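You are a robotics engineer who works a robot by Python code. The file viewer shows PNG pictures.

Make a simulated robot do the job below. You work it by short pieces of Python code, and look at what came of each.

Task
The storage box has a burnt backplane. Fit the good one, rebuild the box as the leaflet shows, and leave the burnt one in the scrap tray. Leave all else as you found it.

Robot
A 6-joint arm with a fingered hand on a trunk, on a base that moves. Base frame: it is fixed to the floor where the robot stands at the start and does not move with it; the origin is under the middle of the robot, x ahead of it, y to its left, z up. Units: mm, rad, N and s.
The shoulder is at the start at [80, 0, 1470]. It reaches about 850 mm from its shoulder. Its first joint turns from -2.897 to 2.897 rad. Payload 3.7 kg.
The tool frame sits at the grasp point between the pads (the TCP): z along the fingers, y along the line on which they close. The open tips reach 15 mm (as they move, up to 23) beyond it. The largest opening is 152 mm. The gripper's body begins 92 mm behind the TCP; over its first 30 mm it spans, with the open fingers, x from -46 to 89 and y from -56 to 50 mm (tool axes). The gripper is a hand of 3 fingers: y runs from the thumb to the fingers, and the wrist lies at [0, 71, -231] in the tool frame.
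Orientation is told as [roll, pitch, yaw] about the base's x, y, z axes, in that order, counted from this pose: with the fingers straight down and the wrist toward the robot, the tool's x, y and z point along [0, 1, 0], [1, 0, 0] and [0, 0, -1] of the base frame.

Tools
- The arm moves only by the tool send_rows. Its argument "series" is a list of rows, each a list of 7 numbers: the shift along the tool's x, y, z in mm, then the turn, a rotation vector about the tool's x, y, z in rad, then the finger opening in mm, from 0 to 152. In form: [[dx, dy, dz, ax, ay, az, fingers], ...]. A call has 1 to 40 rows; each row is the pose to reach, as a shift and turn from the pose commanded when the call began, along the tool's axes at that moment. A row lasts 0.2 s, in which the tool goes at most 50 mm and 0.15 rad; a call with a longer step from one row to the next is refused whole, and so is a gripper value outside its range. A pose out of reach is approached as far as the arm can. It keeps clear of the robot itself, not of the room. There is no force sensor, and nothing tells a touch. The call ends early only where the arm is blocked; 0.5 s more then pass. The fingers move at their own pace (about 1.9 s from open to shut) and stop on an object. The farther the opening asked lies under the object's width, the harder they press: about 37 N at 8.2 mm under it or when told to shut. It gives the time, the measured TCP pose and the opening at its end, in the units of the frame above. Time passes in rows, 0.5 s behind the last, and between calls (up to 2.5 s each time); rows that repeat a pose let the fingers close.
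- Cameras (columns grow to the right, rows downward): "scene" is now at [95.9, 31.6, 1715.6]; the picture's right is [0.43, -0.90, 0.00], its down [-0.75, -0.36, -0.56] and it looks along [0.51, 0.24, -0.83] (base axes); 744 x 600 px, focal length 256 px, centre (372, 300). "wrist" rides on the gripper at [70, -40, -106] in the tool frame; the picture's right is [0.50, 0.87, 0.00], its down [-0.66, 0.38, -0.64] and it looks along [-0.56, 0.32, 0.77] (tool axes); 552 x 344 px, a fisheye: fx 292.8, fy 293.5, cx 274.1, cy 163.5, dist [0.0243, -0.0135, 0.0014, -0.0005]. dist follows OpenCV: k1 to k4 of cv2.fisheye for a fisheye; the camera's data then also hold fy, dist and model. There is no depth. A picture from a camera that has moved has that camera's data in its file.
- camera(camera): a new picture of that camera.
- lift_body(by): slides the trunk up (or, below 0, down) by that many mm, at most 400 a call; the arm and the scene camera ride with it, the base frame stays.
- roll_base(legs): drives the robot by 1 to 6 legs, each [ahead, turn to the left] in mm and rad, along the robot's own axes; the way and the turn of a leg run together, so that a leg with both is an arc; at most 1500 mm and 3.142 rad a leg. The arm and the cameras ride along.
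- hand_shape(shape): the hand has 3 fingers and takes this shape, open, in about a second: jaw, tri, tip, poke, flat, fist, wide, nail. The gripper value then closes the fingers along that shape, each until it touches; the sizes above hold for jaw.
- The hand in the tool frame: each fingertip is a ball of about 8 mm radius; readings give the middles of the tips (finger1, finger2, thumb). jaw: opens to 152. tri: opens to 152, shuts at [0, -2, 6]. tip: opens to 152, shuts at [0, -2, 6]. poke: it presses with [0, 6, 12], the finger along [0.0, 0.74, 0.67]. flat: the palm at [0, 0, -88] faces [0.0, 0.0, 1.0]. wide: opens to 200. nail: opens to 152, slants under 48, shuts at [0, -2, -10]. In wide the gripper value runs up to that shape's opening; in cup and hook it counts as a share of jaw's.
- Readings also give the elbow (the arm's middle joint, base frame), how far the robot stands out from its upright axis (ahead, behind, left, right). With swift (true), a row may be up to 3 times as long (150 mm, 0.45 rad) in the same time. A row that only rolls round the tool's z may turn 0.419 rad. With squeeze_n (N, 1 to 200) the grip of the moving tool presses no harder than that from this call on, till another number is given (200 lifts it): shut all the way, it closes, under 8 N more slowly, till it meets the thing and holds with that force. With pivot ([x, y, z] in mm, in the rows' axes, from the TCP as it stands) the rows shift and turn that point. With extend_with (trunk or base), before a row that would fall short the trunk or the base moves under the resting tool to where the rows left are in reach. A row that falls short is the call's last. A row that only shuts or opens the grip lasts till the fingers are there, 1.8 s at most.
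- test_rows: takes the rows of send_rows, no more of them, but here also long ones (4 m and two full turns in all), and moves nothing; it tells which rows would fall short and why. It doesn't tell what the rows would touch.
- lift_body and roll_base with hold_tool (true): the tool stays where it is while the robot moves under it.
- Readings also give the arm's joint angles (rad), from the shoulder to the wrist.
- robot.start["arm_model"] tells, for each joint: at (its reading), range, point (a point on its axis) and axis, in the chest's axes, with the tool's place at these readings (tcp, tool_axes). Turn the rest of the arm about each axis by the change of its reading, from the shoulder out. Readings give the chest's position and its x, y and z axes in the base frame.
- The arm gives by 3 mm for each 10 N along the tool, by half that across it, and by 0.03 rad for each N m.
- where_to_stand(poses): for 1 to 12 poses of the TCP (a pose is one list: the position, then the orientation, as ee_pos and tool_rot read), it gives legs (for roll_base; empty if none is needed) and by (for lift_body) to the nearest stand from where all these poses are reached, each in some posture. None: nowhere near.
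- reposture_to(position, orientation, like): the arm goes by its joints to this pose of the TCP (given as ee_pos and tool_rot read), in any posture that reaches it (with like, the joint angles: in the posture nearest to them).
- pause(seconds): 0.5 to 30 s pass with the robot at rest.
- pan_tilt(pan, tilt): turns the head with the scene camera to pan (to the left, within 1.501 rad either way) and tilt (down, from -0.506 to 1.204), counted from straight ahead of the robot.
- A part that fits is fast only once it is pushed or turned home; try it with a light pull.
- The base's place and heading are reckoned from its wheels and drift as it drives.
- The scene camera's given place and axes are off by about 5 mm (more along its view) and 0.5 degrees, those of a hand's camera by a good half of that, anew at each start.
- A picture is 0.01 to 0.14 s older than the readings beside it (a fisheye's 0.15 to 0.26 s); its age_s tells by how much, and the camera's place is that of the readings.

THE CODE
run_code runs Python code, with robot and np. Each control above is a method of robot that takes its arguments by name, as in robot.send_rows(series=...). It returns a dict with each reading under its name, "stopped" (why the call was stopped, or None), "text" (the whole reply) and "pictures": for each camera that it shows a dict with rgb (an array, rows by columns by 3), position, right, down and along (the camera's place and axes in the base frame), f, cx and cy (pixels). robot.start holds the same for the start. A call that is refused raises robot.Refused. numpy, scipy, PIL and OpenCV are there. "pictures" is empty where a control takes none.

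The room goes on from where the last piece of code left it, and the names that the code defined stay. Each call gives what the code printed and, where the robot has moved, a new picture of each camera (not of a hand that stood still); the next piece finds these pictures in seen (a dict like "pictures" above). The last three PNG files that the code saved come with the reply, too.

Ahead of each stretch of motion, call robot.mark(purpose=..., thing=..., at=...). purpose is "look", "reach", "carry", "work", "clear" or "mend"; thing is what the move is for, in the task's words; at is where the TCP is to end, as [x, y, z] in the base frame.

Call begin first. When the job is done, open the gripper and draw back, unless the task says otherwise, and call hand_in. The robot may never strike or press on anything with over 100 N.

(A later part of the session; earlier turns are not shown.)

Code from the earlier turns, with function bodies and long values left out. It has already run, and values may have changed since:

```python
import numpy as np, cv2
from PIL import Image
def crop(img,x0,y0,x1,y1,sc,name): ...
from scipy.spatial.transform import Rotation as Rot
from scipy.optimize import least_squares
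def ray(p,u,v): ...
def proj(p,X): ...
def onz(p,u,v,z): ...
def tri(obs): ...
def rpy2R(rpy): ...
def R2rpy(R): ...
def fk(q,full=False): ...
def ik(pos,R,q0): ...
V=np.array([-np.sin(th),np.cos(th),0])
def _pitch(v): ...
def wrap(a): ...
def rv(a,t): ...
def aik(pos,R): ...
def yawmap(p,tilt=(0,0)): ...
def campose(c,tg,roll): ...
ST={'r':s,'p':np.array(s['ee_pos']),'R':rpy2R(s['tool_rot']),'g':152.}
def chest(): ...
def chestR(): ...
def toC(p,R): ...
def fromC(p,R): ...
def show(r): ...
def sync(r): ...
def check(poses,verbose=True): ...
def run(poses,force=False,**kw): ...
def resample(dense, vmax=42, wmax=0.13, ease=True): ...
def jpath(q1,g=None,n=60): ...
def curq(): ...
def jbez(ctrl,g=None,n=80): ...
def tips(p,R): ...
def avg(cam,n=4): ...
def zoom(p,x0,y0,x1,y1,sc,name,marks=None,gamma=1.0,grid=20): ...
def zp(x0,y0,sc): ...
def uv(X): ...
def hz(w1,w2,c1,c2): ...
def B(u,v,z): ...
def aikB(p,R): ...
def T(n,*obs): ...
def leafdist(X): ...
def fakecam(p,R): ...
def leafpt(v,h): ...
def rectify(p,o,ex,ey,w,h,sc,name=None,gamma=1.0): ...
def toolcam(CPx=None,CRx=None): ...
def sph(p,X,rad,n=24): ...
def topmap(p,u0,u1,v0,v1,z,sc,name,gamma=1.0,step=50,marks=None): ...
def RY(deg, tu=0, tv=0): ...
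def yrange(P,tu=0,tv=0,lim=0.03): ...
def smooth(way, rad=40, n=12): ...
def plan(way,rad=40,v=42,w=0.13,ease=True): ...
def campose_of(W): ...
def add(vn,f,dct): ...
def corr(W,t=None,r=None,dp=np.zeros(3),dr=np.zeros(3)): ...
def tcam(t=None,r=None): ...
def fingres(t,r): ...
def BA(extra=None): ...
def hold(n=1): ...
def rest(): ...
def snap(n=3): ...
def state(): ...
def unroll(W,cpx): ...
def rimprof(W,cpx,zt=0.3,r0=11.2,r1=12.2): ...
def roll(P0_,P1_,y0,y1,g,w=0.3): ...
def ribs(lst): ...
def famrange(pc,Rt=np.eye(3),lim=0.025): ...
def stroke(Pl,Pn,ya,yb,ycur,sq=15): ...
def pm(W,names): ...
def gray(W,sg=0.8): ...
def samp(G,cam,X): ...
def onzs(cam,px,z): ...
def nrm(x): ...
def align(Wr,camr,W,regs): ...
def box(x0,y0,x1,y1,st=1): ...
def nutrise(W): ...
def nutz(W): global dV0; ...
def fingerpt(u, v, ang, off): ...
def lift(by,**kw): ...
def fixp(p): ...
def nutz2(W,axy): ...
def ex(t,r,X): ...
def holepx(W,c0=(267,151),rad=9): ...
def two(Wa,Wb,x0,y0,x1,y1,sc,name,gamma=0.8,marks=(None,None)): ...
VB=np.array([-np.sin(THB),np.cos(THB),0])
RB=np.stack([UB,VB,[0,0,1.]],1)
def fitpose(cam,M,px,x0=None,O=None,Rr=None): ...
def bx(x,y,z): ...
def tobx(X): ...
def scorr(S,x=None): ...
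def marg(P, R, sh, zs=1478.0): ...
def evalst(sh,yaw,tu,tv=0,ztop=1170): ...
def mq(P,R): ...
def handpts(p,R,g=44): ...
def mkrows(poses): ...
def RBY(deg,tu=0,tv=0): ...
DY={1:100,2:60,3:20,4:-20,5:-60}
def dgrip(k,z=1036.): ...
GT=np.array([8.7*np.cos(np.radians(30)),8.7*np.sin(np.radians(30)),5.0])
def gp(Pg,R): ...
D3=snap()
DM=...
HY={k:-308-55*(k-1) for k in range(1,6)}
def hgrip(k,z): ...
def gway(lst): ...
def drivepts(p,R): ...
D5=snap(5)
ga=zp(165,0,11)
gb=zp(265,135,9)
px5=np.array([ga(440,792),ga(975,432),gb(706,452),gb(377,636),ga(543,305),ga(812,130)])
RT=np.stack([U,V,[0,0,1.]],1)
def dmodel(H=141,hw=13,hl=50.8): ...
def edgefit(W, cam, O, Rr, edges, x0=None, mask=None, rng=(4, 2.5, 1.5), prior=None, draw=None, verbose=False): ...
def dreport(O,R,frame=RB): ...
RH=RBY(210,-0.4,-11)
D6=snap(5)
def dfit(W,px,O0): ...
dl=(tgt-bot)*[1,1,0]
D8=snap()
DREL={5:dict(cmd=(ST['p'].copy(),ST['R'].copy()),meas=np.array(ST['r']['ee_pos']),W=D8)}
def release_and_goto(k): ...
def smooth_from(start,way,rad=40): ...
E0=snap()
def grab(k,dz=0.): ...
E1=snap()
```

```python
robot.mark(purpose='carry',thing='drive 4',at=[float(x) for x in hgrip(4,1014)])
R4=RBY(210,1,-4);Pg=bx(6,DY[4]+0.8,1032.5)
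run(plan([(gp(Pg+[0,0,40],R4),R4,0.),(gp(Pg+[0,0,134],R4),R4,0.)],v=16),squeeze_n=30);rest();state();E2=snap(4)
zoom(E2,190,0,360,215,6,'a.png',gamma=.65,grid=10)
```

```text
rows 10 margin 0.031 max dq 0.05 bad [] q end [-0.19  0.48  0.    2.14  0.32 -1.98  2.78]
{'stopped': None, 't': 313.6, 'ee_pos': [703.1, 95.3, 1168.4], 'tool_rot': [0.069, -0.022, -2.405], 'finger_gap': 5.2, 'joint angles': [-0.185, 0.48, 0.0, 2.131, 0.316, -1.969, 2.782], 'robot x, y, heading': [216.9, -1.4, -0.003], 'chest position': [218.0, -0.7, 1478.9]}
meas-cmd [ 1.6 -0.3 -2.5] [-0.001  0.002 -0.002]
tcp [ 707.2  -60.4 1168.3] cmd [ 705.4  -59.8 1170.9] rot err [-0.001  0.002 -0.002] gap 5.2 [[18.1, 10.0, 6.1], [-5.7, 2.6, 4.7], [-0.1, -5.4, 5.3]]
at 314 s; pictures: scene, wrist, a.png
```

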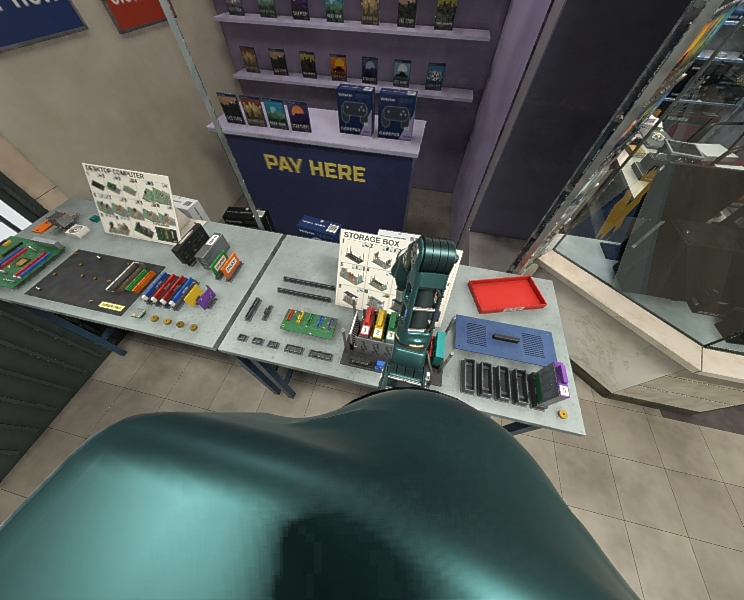

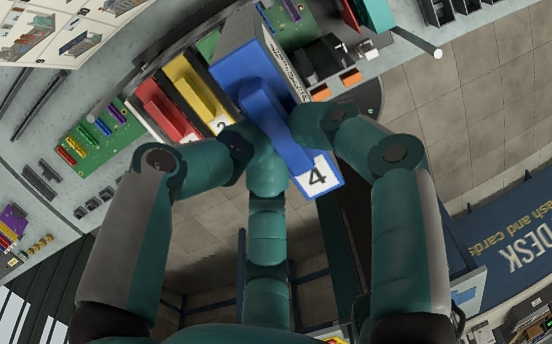

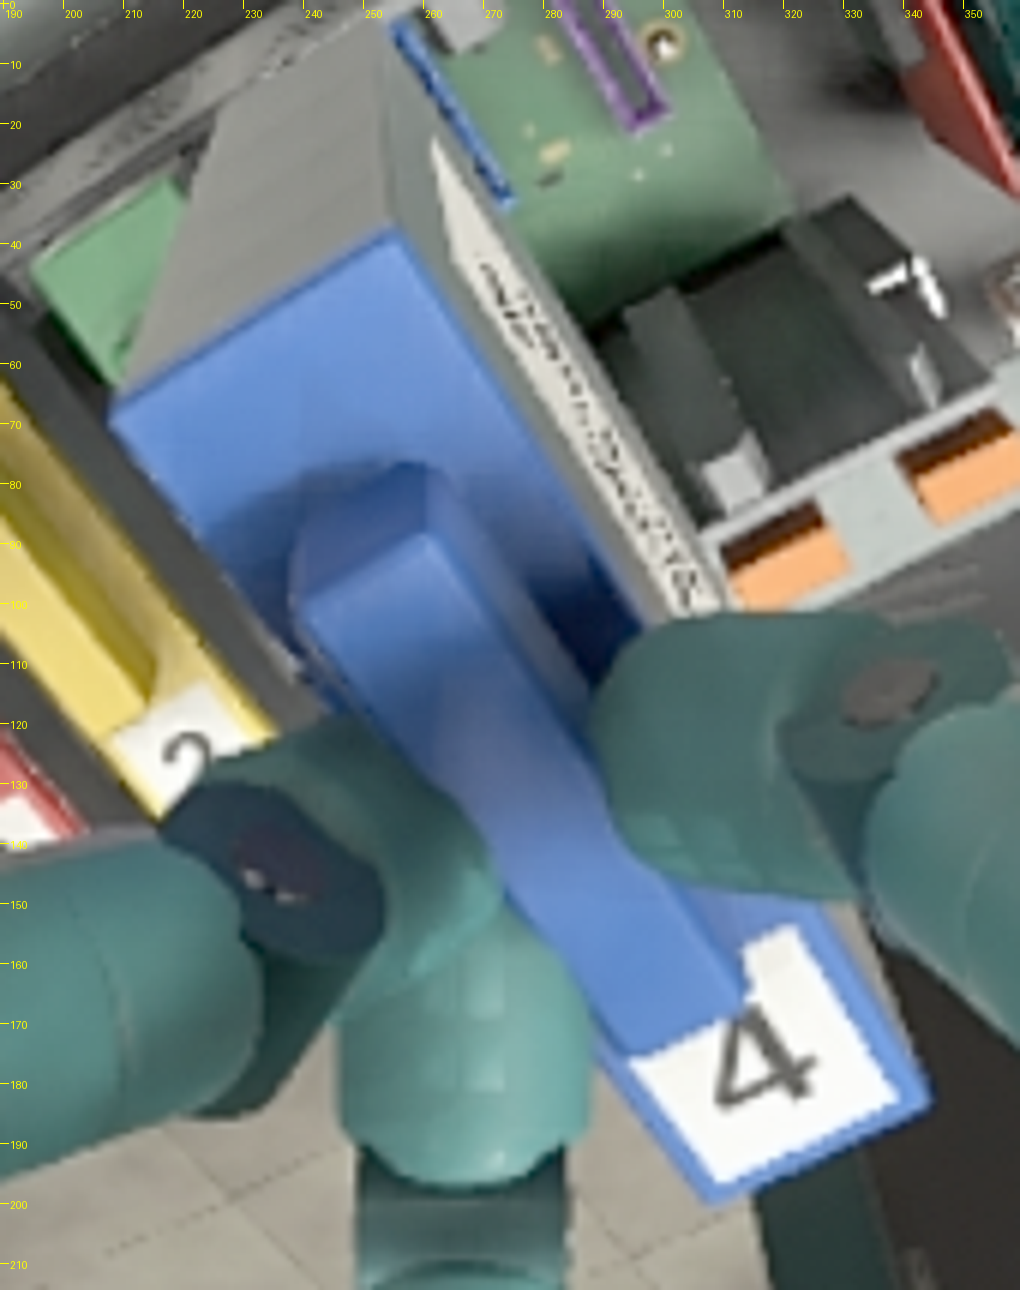

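```python
gz=zp(190,0,6)
for H_ in (130,136,142):
    so=least_squares(lambda x:(proj(corr(D5),B(649,-528,1070)+(x[:3]+dmodel(H_,x[6],x[7])@Rot.from_rotvec(x[3:6]/100).as_matrix().T)@RT.T)-px5).ravel(),[0,0,0,0,0,0,13,50.8]);print(H_,so.x.round(1),np.abs(so.fun).max().round(2))
```

```text
130 [ 5.3 -1.8  9.4  1.6 -2.2  0.  11.8 46.2] 0.11
136 [ 2.2 -1.1  3.9  1.6 -2.2  0.  12.4 48.3] 0.11
142 [-0.9 -0.4 -1.6  1.6 -2.2  0.  12.9 50.5] 0.11
at 314 s; pictures: none, as the robot has not moved
```

```python
HH=131.
DMOD=np.array([[50.4,12.8,0],[50.4,-12.8,0],[-50.4,-12.8,0],[-50.4,12.8,0],[50.4,12.3,-HH],[50.4,-12.3,-HH]])
def dfit(W,px,O0):
    C=corr(W);M=DMOD[list(px)];q=np.array(list(px.values()))
    so=least_squares(lambda x:(proj(C,O0+(x[:3]+M@Rot.from_rotvec(x[3:6]/100).as_matrix().T)@RB.T)-q).ravel(),np.zeros(6));x=so.x
    O,R=O0+RB@x[:3],RB@Rot.from_rotvec(x[3:]/100).as_matrix();print(dreport(O,R),'box',tobx(O+R@[0,0,-HH]),'res',np.abs(so.fun).max().round(2));return O,R
O,R=dfit(E2,{0:gz(107,415),1:gz(395,233),2:gz(935,1103),3:gz(710,1208),5:gz(378,30),4:gz(232,100)},bx(0,-20,1150))
O,R=dfit(D6,{0:ga(437,787),1:ga(965,430),4:ga(533,283),5:ga(803,122),2:gb(707,441),3:gb(381,627)},B(649,-528,1040))
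print('D6 entered after the shift',uv(dl))
def carry_out(k,Rb,Rh,zend=1052):
    y=DY[k];Rm=lambda yaw:Rot.from_euler('z',np.radians(yaw-210)).as_matrix()@Rb
    lst=[(bx(26,y-26,1186),Rm(207),0.),(bx(85,min(-125,y-70),1230),Rm(198),0.),(bx(85,-195,1230),Rm(196),0.)]
    tg=hgrip(k,zend)+B(-2.3,-0.8,0)
    if k>=3: lst+=[(B(690,HY[k]+75,1125),Rm(206),0.)]
    else: lst+=[(B(735,-290,1190),Rm(202),0.)]
    lst+=[(tg+[0,0,30],Rh,0.),(tg,Rh,0.)]
    poses=plan(gway(lst),rad=[20,30,30,60,20],v=30);check(poses)
    worst=1e9
    for p,R,g in poses:
        P=p+R@GT;b=tobx(P)
        for px_,py_,pz_ in ((60,-162,1048),(-60,-162,1039)):
            dx=max(abs(b[0]-6-px_)-58,0);dy=max(abs(b[1]-py_)-28,0);dz=max(b[2]-158-pz_,0);worst=min(worst,np.linalg.norm([dx,dy,dz]))
    print('post clearance',round(worst,1));assert worst>8
    return poses
poses=carry_out(4,R4,R4)
```

```text
('top', array([ 699.4,  -69.5, 1148.4]), 'bottom', array([ 702.4,  -68. , 1017.4]), 'rot', array([ 0.65, -1.32,  0.57])) box [   2.9  -18.4 1017.4] res 1.85
('top', array([ 649.3, -526.6, 1042.4]), 'bottom', array([ 650.9, -527.9,  911.4]), 'rot', array([-0.54, -0.7 ,  0.58])) box [ -46.5 -478.4  911.4] res 0.82
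D6 entered after the shift [-3.2 -1.  -0. ]
rows 21 margin 0.019 max dq 0.1 bad [] q end [ 0.73  0.72  0.    1.14  0.67 -1.68  1.79]
post clearance 22.1
at 314 s; pictures: none, as the robot has not moved
```

```python
R4h=RBY(209.6,-0.3,-4.6)
def htarget(k): return B(647.3+0.25*(5-k),-528.8+55*(5-k),0)
run(carry_out(4,R4,R4h),squeeze_n=30);rest();state();E3=snap(5)
def dview(W,name='a.png',marks=None):
    zoom(W,185,0,305,90,9,name,gamma=.6,grid=10,marks=marks);A=np.array(Image.open(name))
    zoom(W,290,125,352,215,9,name,gamma=.6,grid=10,marks=marks);Image.fromarray(np.hstack([A,np.array(Image.open(name))])).save(name)
def dv(X,Y): return zp(185,0,9)(X,Y) if X<1080 else zp(290,125,9)(X-1080,Y)
dview(E3)
```

```text
rows 21 margin 0.019 max dq 0.1 bad [] q end [ 0.72  0.72  0.    1.14  0.65 -1.68  1.8 ]
post clearance 22.2
rows 21 margin 0.019 max dq 0.1 bad [] q end [ 0.72  0.72  0.    1.14  0.65 -1.68  1.8 ]
{'stopped': None, 't': 318.8, 'ee_pos': [737.8, -312.2, 1051.8], 'tool_rot': [0.064, -0.042, -2.412], 'finger_gap': 5.2, 'joint angles': [0.719, 0.726, 0.0, 1.126, 0.646, -1.674, 1.794], 'robot x, y, heading': [216.9, -1.4, -0.003], 'chest position': [218.5, -1.0, 1478.8]}
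meas-cmd [-0.7 -1.1 -4.5] [ 0.004  0.001 -0.001]
tcp [ 652.4 -465.5 1052.8] cmd [ 652.8 -464.7 1056.3] rot err [ 0.004  0.001 -0.001] gap 5.2 [[18.1, 10.0, 6.1], [-4.6, 2.5, 5.2], [-0.1, -5.4, 5.3]]
at 319 s; pictures: scene, wrist, a.png
```

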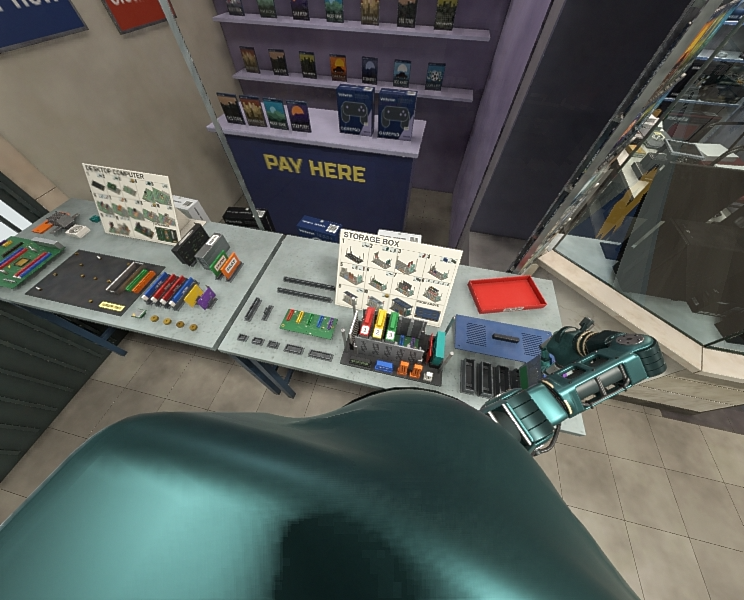

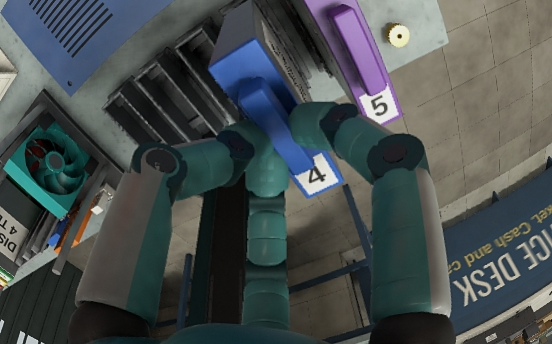

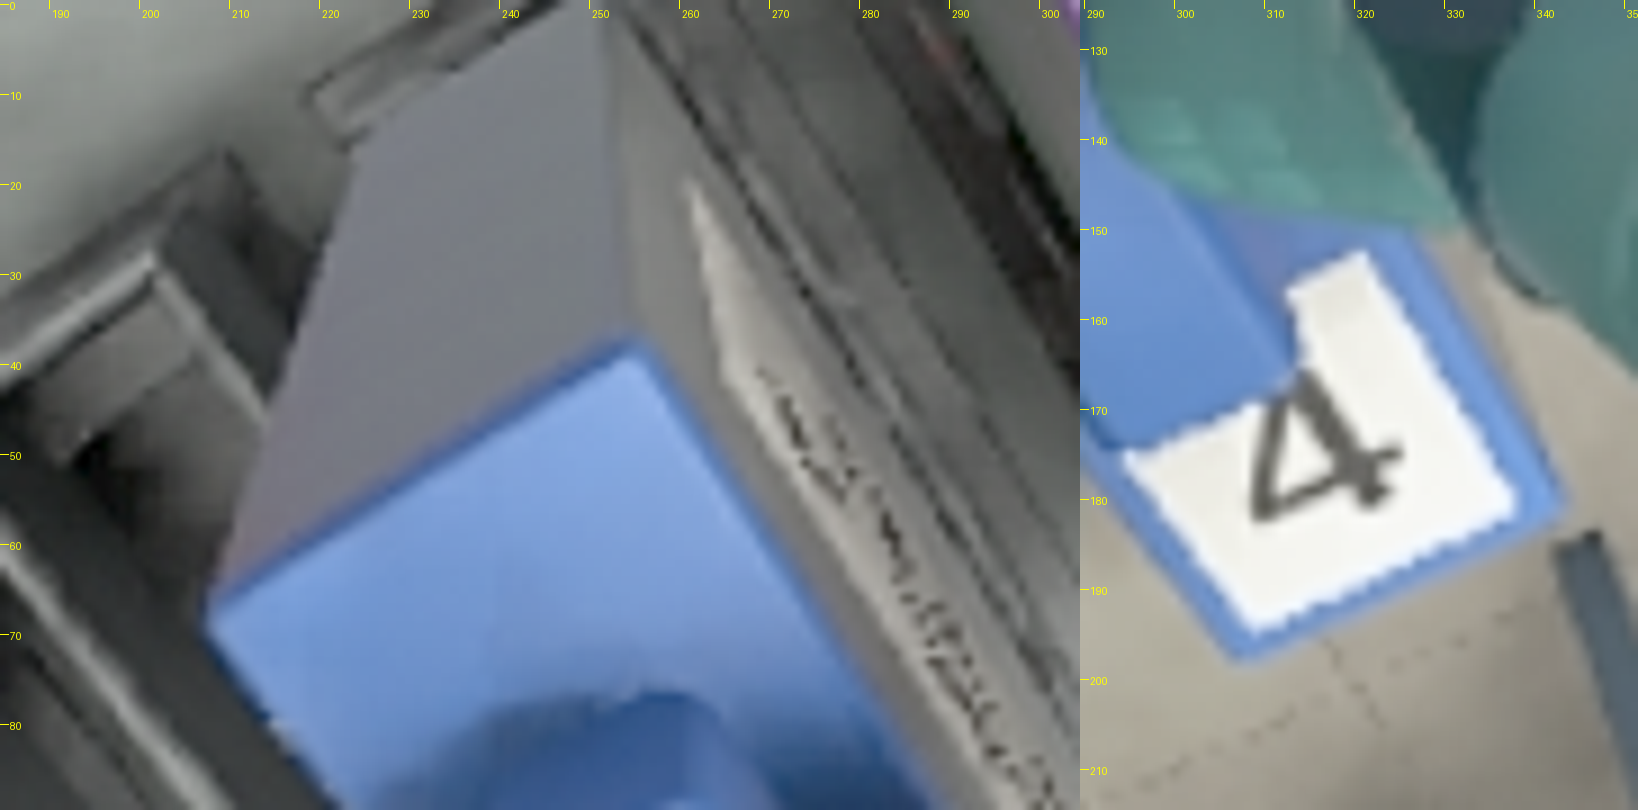

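```python
O,R=dfit(E3,{0:dv(203,628),1:dv(636,352),2:dv(1565,512),3:dv(1240,668),4:dv(365,135),5:dv(598,-22)},B(649,-473,1035))
C=corr(E3);print('holder 3 inner rear right',uv(onz(C,*dv(152,283),891)),'D6 holder 4 same corner',uv(onz(corr(D6),*ga(290,480),891)))
print('bottom rear corners',[uv(O+R@DMOD[i]) for i in (4,5)])
```

```text
('top', array([ 646. , -474.6, 1033.7]), 'bottom', array([ 650.8, -474.7,  902.8]), 'rot', array([-0.04, -2.12, -0.01])) box [ -46.8 -425.3  902.8] res 0.99
holder 3 inner rear right [ 699.3 -433.2  891. ] D6 holder 4 same corner [ 698.2 -487.   891. ]
bottom rear corners [array([ 701.3, -462.7,  904.7]), array([ 701.2, -487.3,  904.7])]
at 319 s; pictures: none, as the robot has not moved
```

```python
def down(d_,step=4.,shift=np.zeros(3),**kw):
    p0=ST['p']+shift;n=int(np.ceil(abs(d_)/step));R_=ST['R'];g=ST['g']
    poses=([(p0,R_,g)] if np.linalg.norm(shift)>0.3 else [])+[(p0+[0,0,-d_*(i+1)/n],R_,g) for i in range(n)]
    r=run(poses,**kw);return r
down(20,4,B(-2.3,-0.3,0),squeeze_n=30);rest();state();E4=snap();dview(E4)
```

```text
rows 6 margin 0.316 max dq 0.02 bad [] q end [ 0.72  0.71  0.    1.1   0.64 -1.64  1.76]
{'stopped': None, 't': 321.6, 'ee_pos': [737.1, -311.4, 1033.3], 'tool_rot': [0.064, -0.042, -2.412], 'finger_gap': 5.2, 'joint angles': [0.719, 0.71, 0.0, 1.086, 0.642, -1.63, 1.759], 'robot x, y, heading': [216.9, -1.4, -0.003], 'chest position': [218.5, -1.1, 1478.8]}
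meas-cmd [ 0.8  0.5 -3. ] [ 0.004  0.001 -0.001]
tcp [ 651.4 -464.2 1033.3] cmd [ 650.5 -465.  1036.3] rot err [ 0.004  0.001 -0.001] gap 5.2 [[18.1, 10.0, 6.1], [-4.6, 2.5, 5.2], [-0.1, -5.4, 5.3]]
at 322 s; pictures: scene, wrist, a.png
```

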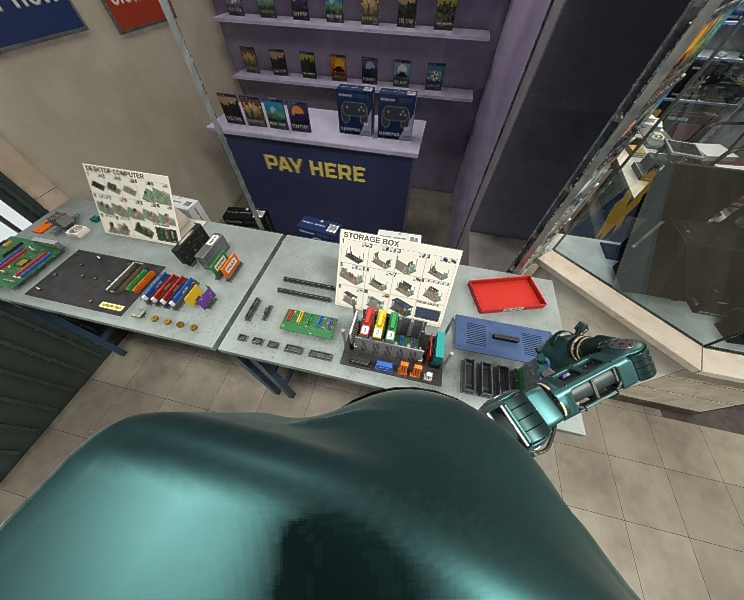

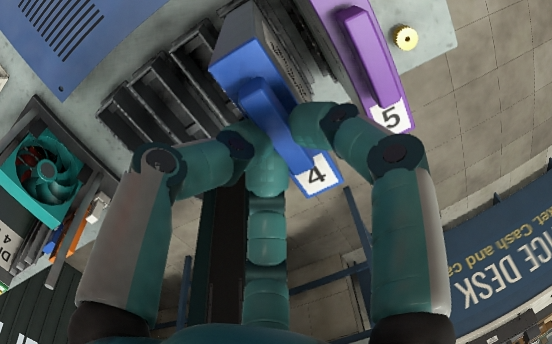

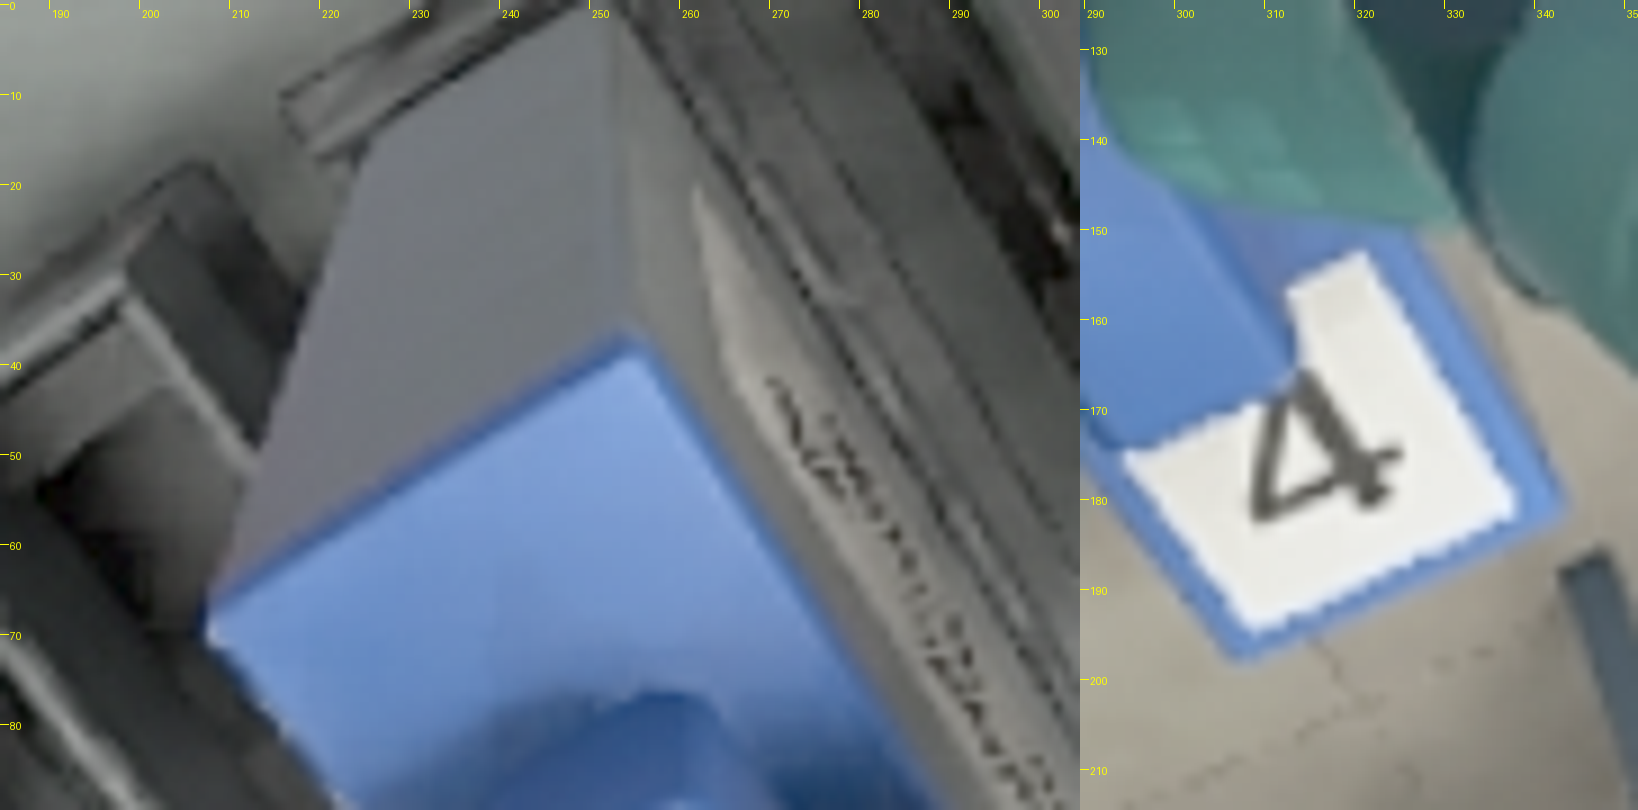

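```python
down(16.5,4.5,squeeze_n=30);state()
DREL[4]=dict(cmd=(ST['p'].copy(),ST['R'].copy()),meas=np.array(ST['r']['ee_pos']))
GX=1.5
def dgrip(k,z=1036.): return bx(GX,DY[k]+4.5,z)
def release_and_goto(k):
    p0,R_=ST['p'].copy(),ST['R'].copy()
    robot.mark(purpose='clear',thing=f'drive {k+1}',at=[float(x) for x in p0+[0,0,50]])
    run([(p0+[0,0,1.5],R_,20.),(p0+[0,0,3]-V*2.5,R_,36.),(p0+[0,0,4]-V*3,R_,36.)],squeeze_n=12)
    robot.mark(purpose='reach',thing=f'drive {k}',at=[float(x) for x in dgrip(k)])
    poses=plan([(p0+[0,0,65]-V*3,R_,36.),(bx(0,-190,1092),RBY(210,0,-1),36.),(dgrip(k,1076),RBY(210),36.)],rad=[35,60],v=46)
    poses+=resample(smooth_from(poses[-1],[(dgrip(k,1037),RBY(210),36.)]),14)
    run(poses)
release_and_goto(3);rest();state();E0=snap()
zoom(E0,170,20,380,240,4,'a.png',gamma=.7,marks=proj(corr(E0),bx(0,DY[3],1020)+DM@RB.T))
```

```text
rows 4 margin 0.381 max dq 0.01 bad [] q end [ 0.72  0.7   0.    1.04  0.64 -1.59  1.72]
{'stopped': None, 't': 323.3, 'ee_pos': [736.5, -311.3, 1022.5], 'tool_rot': [0.07, -0.042, -2.412], 'finger_gap': 5.2, 'joint angles': [0.719, 0.707, 0.0, 1.045, 0.642, -1.59, 1.73], 'robot x, y, heading': [216.9, -1.4, -0.003], 'chest position': [216.0, -1.0, 1478.0]}
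meas-cmd [0.2 0.6 2.7] [-0.001 -0.003 -0.001]
tcp [ 650.8 -464.5 1022.5] cmd [ 650.5 -465.  1019.8] rot err [-0.001 -0.003 -0.001] gap 5.2 [[18.1, 10.0, 6.1], [-4.6, 2.5, 5.2], [-0.1, -5.4, 5.3]]
rows 3 margin 0.415 max dq 0.01 bad [] q end [ 0.72  0.72  0.    1.03  0.64 -1.59  1.73]
{'stopped': None, 't': 325.1, 'ee_pos': [736.6, -314.0, 1021.4], 'tool_rot': [0.067, -0.046, -2.413], 'finger_gap': 36.8, 'joint angles': [0.721, 0.717, 0.0, 1.025, 0.641, -1.587, 1.724], 'robot x, y, heading': [216.9, -1.4, -0.003], 'chest position': [216.1, -1.5, 1477.9]}
meas-cmd [-0.4  0.8 -2.4] [-0.001  0.002 -0.002]
rows 18 margin 0.182 max dq 0.18 bad [] q end [-0.24  0.23  0.    1.92  0.31 -1.52  2.73]
{'stopped': None, 't': 329.0, 'ee_pos': [690.1, 128.6, 1034.4], 'tool_rot': [-0.001, -0.002, -2.404], 'finger_gap': 36.3, 'joint angles': [-0.243, 0.229, 0.0, 1.913, 0.311, -1.511, 2.728], 'robot x, y, heading': [216.9, -1.4, -0.003], 'chest position': [216.0, -1.4, 1477.9]}
meas-cmd [ 0.3  0.1 -2.6] [-0.001  0.002 -0.002]
tcp [ 701.7  -25.  1034.6] cmd [ 701.2  -25.1 1037. ] rot err [-0.001  0.002 -0.002] gap 36.3 [[23.0, 13.5, 5.3], [-23.5, 12.5, 6.0], [0.2, -27.3, 6.0]]
at 330 s; pictures: scene, wrist, a.png
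```

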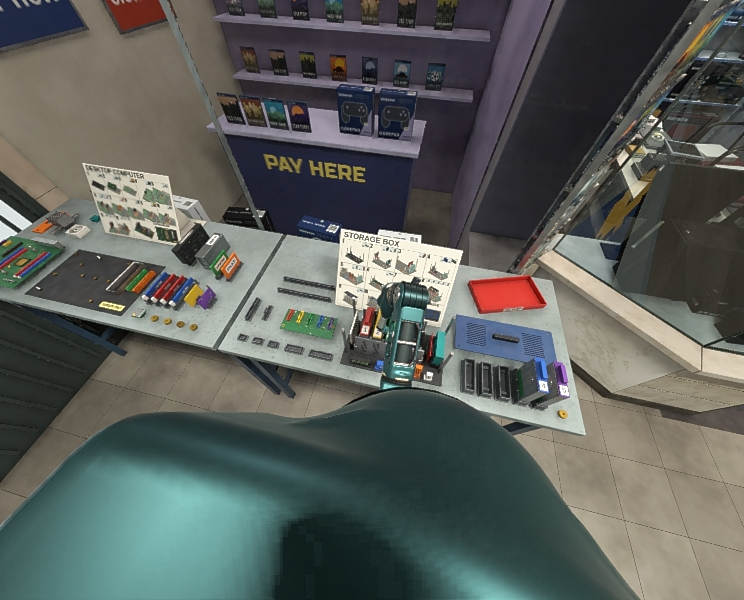

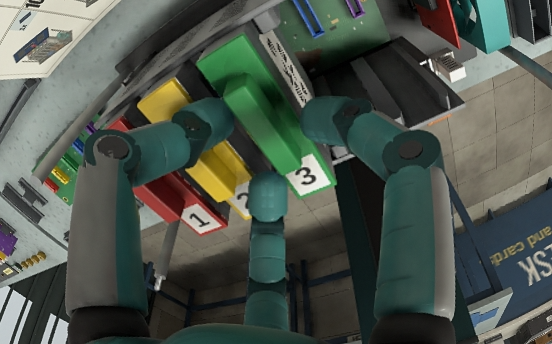

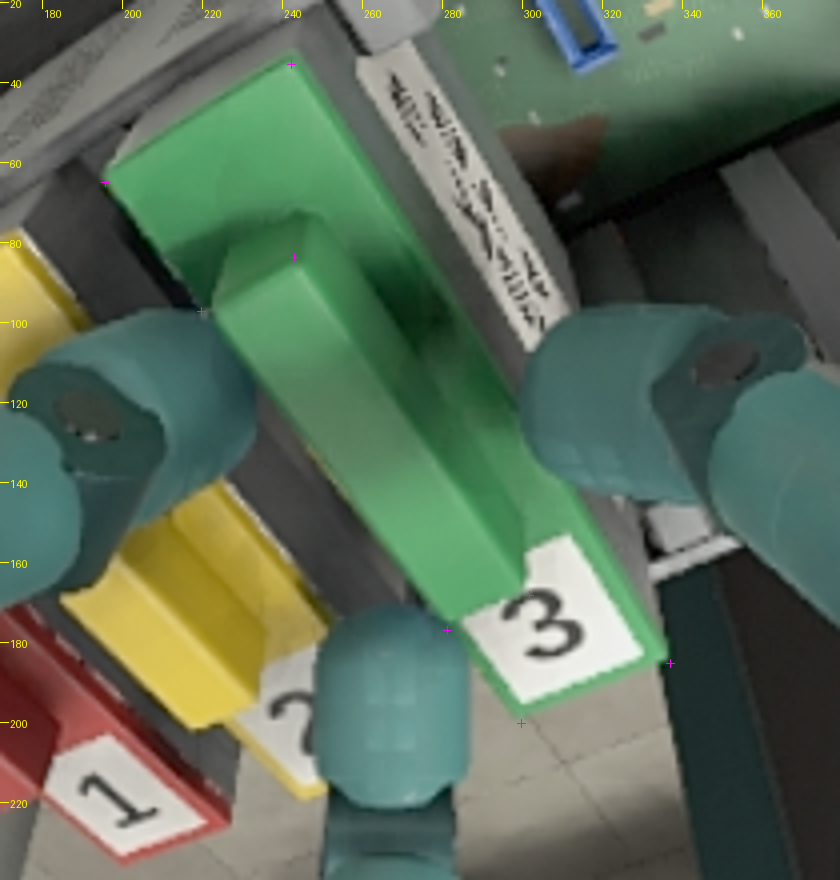

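```python
def grab(k,dz=0.):
    Pg=bx(GX,DY[k],1031+dz);R=RBY(210,0,-2)
    poses=[(bx(GX,DY[k]+6.5,1036+dz),RBY(210),22.),(bx(GX,DY[k]+8.5,1036+dz),RBY(210,0,-1),10.)]+[(gp(Pg+VB*0.5,R),R,0.)]*3
    run(poses,squeeze_n=30)
    robot.mark(purpose='work',thing=f'drive {k}',at=[float(x) for x in Pg+[0,0,14]])
    run([(gp(Pg+VB*0.5+[0,0,d_],R),R,0.) for d_ in (2,5,8,11,14)],squeeze_n=30)
    return R
R3=grab(3,0.);rest();state();E1=snap()
two(E0,E1,170,20,380,240,3.6,'a.png')
```

```text
rows 5 margin 0.265 max dq 0.02 bad [] q end [-0.28  0.23  0.    1.91  0.27 -1.51  2.74]
{'stopped': None, 't': 330.9, 'ee_pos': [686.7, 134.2, 1034.6], 'tool_rot': [0.037, -0.023, -2.405], 'finger_gap': 21.1, 'joint angles': [-0.284, 0.229, 0.0, 1.911, 0.253, -1.508, 2.738], 'robot x, y, heading': [216.9, -1.4, -0.003], 'chest position': [216.2, -1.4, 1477.9]}
meas-cmd [-2.   1.  -1.1] [-0.009 -0.    -0.002]
rows 5 margin 0.251 max dq 0.01 bad [] q end [-0.28  0.25  0.    1.95  0.26 -1.56  2.75]
{'stopped': None, 't': 332.4, 'ee_pos': [690.5, 133.3, 1048.8], 'tool_rot': [0.035, -0.023, -2.406], 'finger_gap': 21.0, 'joint angles': [-0.281, 0.25, 0.0, 1.939, 0.255, -1.555, 2.751], 'robot x, y, heading': [216.9, -1.4, -0.003], 'chest position': [217.9, -1.1, 1478.3]}
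meas-cmd [ 1.8  0.1 -0.9] [-0.007  0.001 -0.003]
tcp [ 702.6  -20.5 1049. ] cmd [ 701.2  -20.3 1049.7] rot err [-0.007  0.001 -0.003] gap 21.0 [[19.4, 10.8, 7.8], [-6.2, 3.6, 0.4], [-0.1, -5.3, -1.5]]
at 333 s; pictures: scene, wrist, a.png
```

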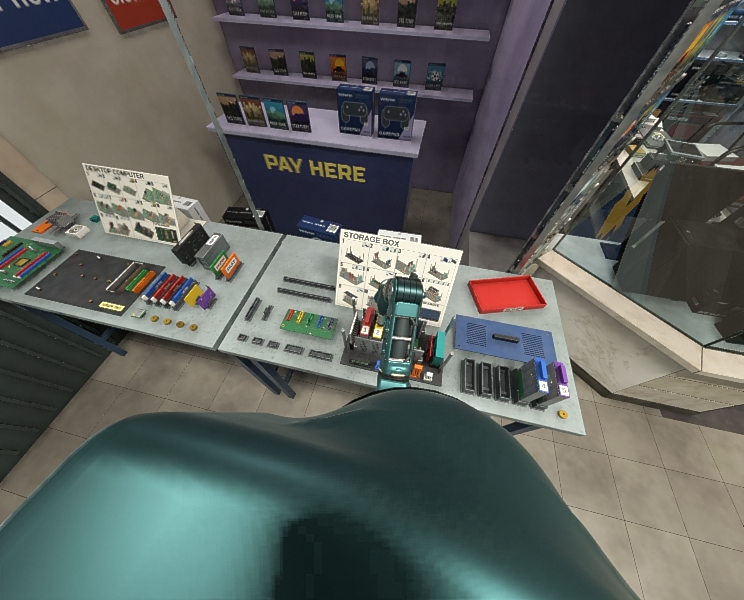

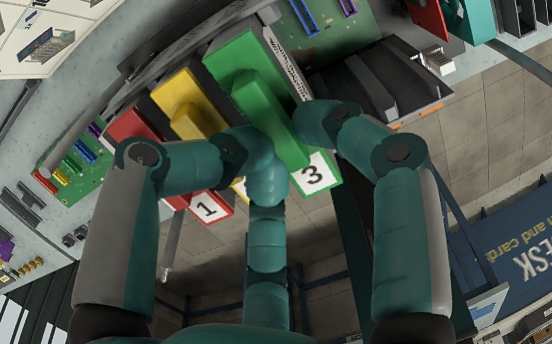

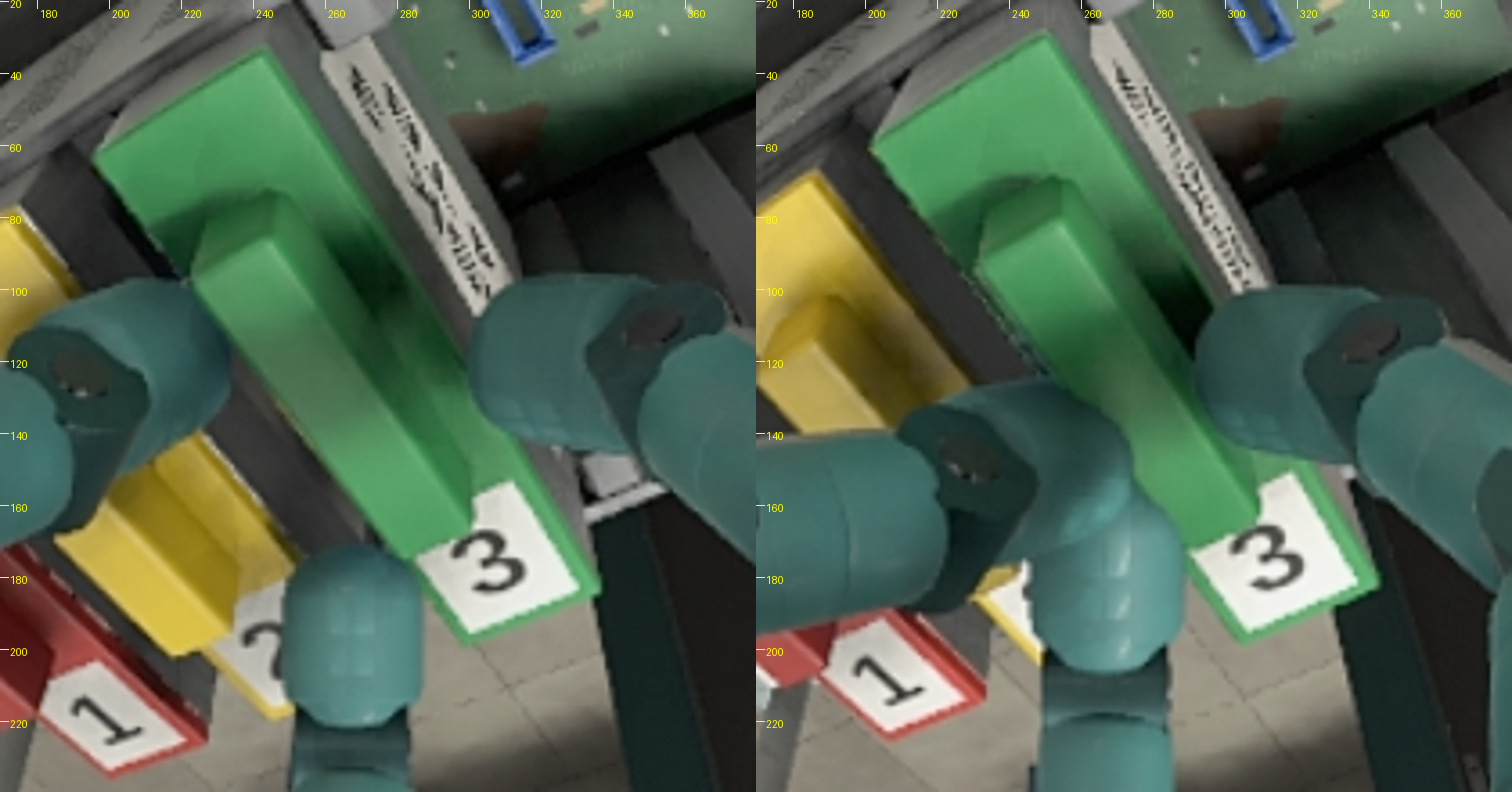

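```python
robot.mark(purpose='mend',thing='drive 3',at=[float(x) for x in bx(GX,DY[3]+10,1035)])
down(13,4.5,squeeze_n=30)
p1=bx(GX,DY[3]+10,1036)
run([(ST['p']+[0,0,1],RBY(210),20.),(p1+[0,0,1],RBY(210),31.),(p1,RBY(210),31.)],squeeze_n=12);rest();state()
run([(p1,RBY(210),0.)]*2,squeeze_n=30);rest();state();E1=snap()
zoom(E1,170,20,380,240,4,'a.png',gamma=.7)
```

```text
rows 3 margin 0.255 max dq 0.02 bad [] q end [-0.28  0.23  0.    1.92  0.26 -1.52  2.74]
{'stopped': None, 't': 333.7, 'ee_pos': [689.5, 132.7, 1033.3], 'tool_rot': [0.035, -0.025, -2.406], 'finger_gap': 21.0, 'joint angles': [-0.284, 0.232, 0.0, 1.908, 0.253, -1.51, 2.74], 'robot x, y, heading': [216.9, -1.4, -0.003], 'chest position': [217.7, -1.3, 1478.2]}
meas-cmd [ 0.8 -0.5 -3.4] [-0.009  0.003 -0.003]
rows 3 margin 0.262 max dq 0.05 bad [] q end [-0.26  0.23  0.    1.92  0.31 -1.51  2.74]
{'stopped': None, 't': 335.0, 'ee_pos': [688.7, 135.4, 1035.3], 'tool_rot': [0.0, 0.005, -2.405], 'finger_gap': 31.0, 'joint angles': [-0.258, 0.227, 0.0, 1.911, 0.305, -1.497, 2.738], 'robot x, y, heading': [216.9, -1.4, -0.003], 'chest position': [217.1, -1.6, 1479.6]}
meas-cmd [ 0.1  1.5 -0.7] [ 0.003 -0.004 -0.003]
tcp [ 701.9  -18.1 1035.3] cmd [ 701.2  -19.6 1036. ] rot err [ 0.003 -0.004 -0.003] gap 30.6 [[21.7, 11.9, 6.0], [-21.5, 12.4, 5.9], [-0.2, -23.8, 5.6]]
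rows 2 margin 0.265 max dq 0.01 bad [] q end [-0.26  0.23  0.    1.91  0.31 -1.5   2.74]
{'stopped': None, 't': 337.2, 'ee_pos': [686.7, 135.0, 1035.2], 'tool_rot': [0.004, -0.002, -2.406], 'finger_gap': 14.9, 'joint angles': [-0.262, 0.227, 0.0, 1.909, 0.295, -1.499, 2.74], 'robot x, y, heading': [216.9, -1.4, -0.003], 'chest position': [216.7, -1.1, 1479.6]}
meas-cmd [-1.9  1.1 -0.8] [-0.004 -0.001 -0.004]
tcp [ 699.7  -18.1 1035.2] cmd [ 701.2  -19.6 1036. ] rot err [-0.007 -0.002 -0.005] gap 14.6 [[20.5, 11.4, 7.6], [-3.0, 2.3, -0.1], [-0.2, -7.9, 3.9]]
at 338 s; pictures: scene, wrist, a.png
```

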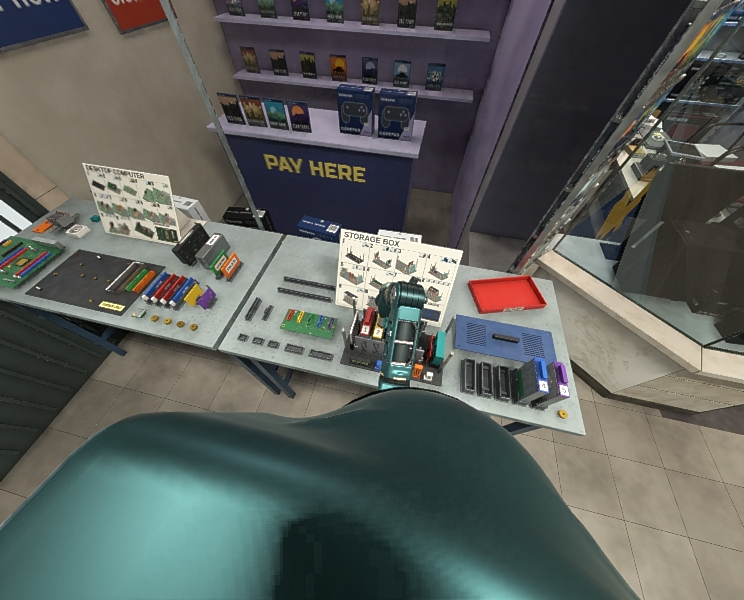

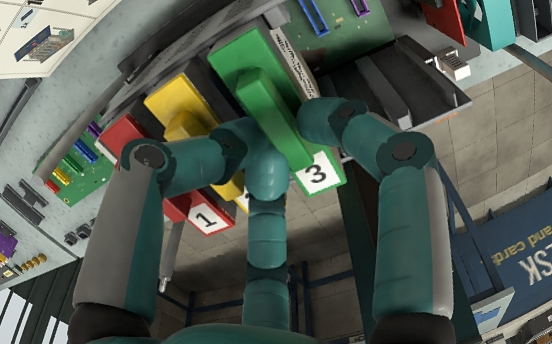

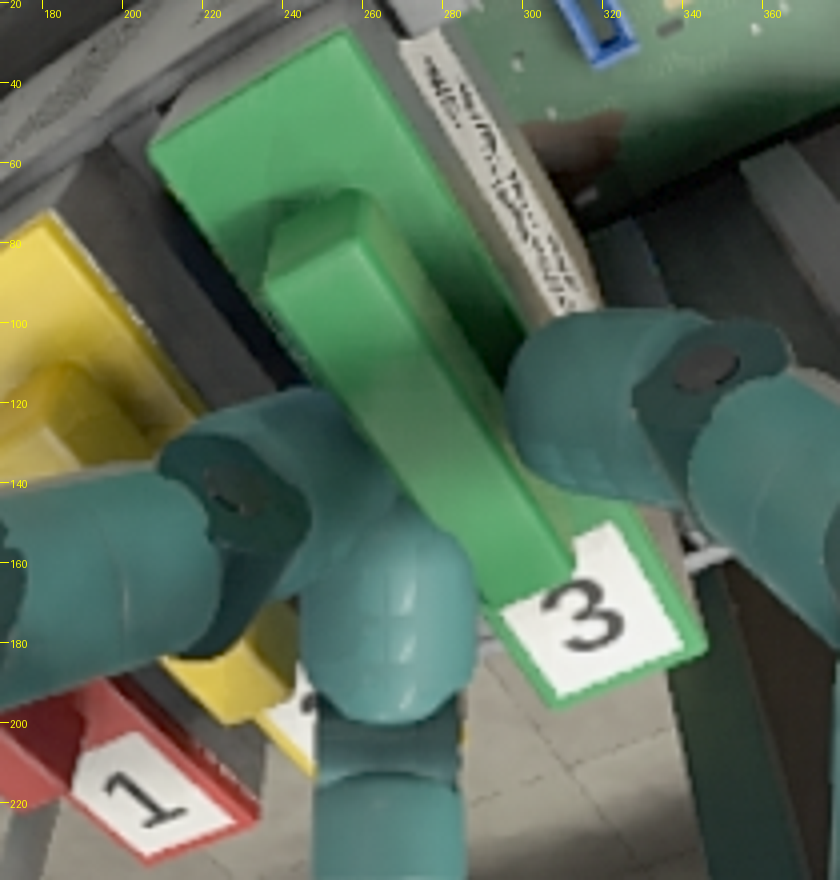

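```python
robot.mark(purpose='carry',thing='drive 3',at=[float(x) for x in hgrip(3,1014)])
GT=np.array([10.2*np.cos(np.radians(30)),10.2*np.sin(np.radians(30)),5.0])
R3=RBY(210,0,-8);Pg=bx(GX-0.5,DY[3]+0.5,1031)
poses=[(gp(Pg+[0,0,d_],R),R,0.) for d_,R in ((1,RBY(210,0,-3)),(3,RBY(210,0,-6)),(6,R3),(10,R3))]
poses+=resample(smooth_from(poses[-1],[(gp(Pg+[0,0,134],R3),R3,0.)]),16)
run(poses,squeeze_n=30);rest();state();E2=snap(4);dview(E2)
```

```text
rows 14 margin 0.027 max dq 0.06 bad [] q end [-0.35  0.48  0.    2.13  0.15 -1.98  2.81]
{'stopped': None, 't': 341.1, 'ee_pos': [687.9, 135.0, 1165.6], 'tool_rot': [0.116, -0.064, -2.412], 'finger_gap': 14.4, 'joint angles': [-0.349, 0.478, 0.0, 2.126, 0.152, -1.972, 2.815], 'robot x, y, heading': [216.9, -1.4, -0.003], 'chest position': [217.5, -1.2, 1479.8]}
meas-cmd [ 0.1 -0.  -2.9] [ 0.007 -0.    -0.006]
tcp [ 701.   -18.4 1165.4] cmd [ 700.7  -18.3 1168.5] rot err [ 0.007  0.001 -0.006] gap 14.4 [[18.4, 11.0, 6.5], [-2.6, 2.0, 1.6], [-0.7, -7.3, 3.2]]
at 342 s; pictures: scene, wrist, a.png
```

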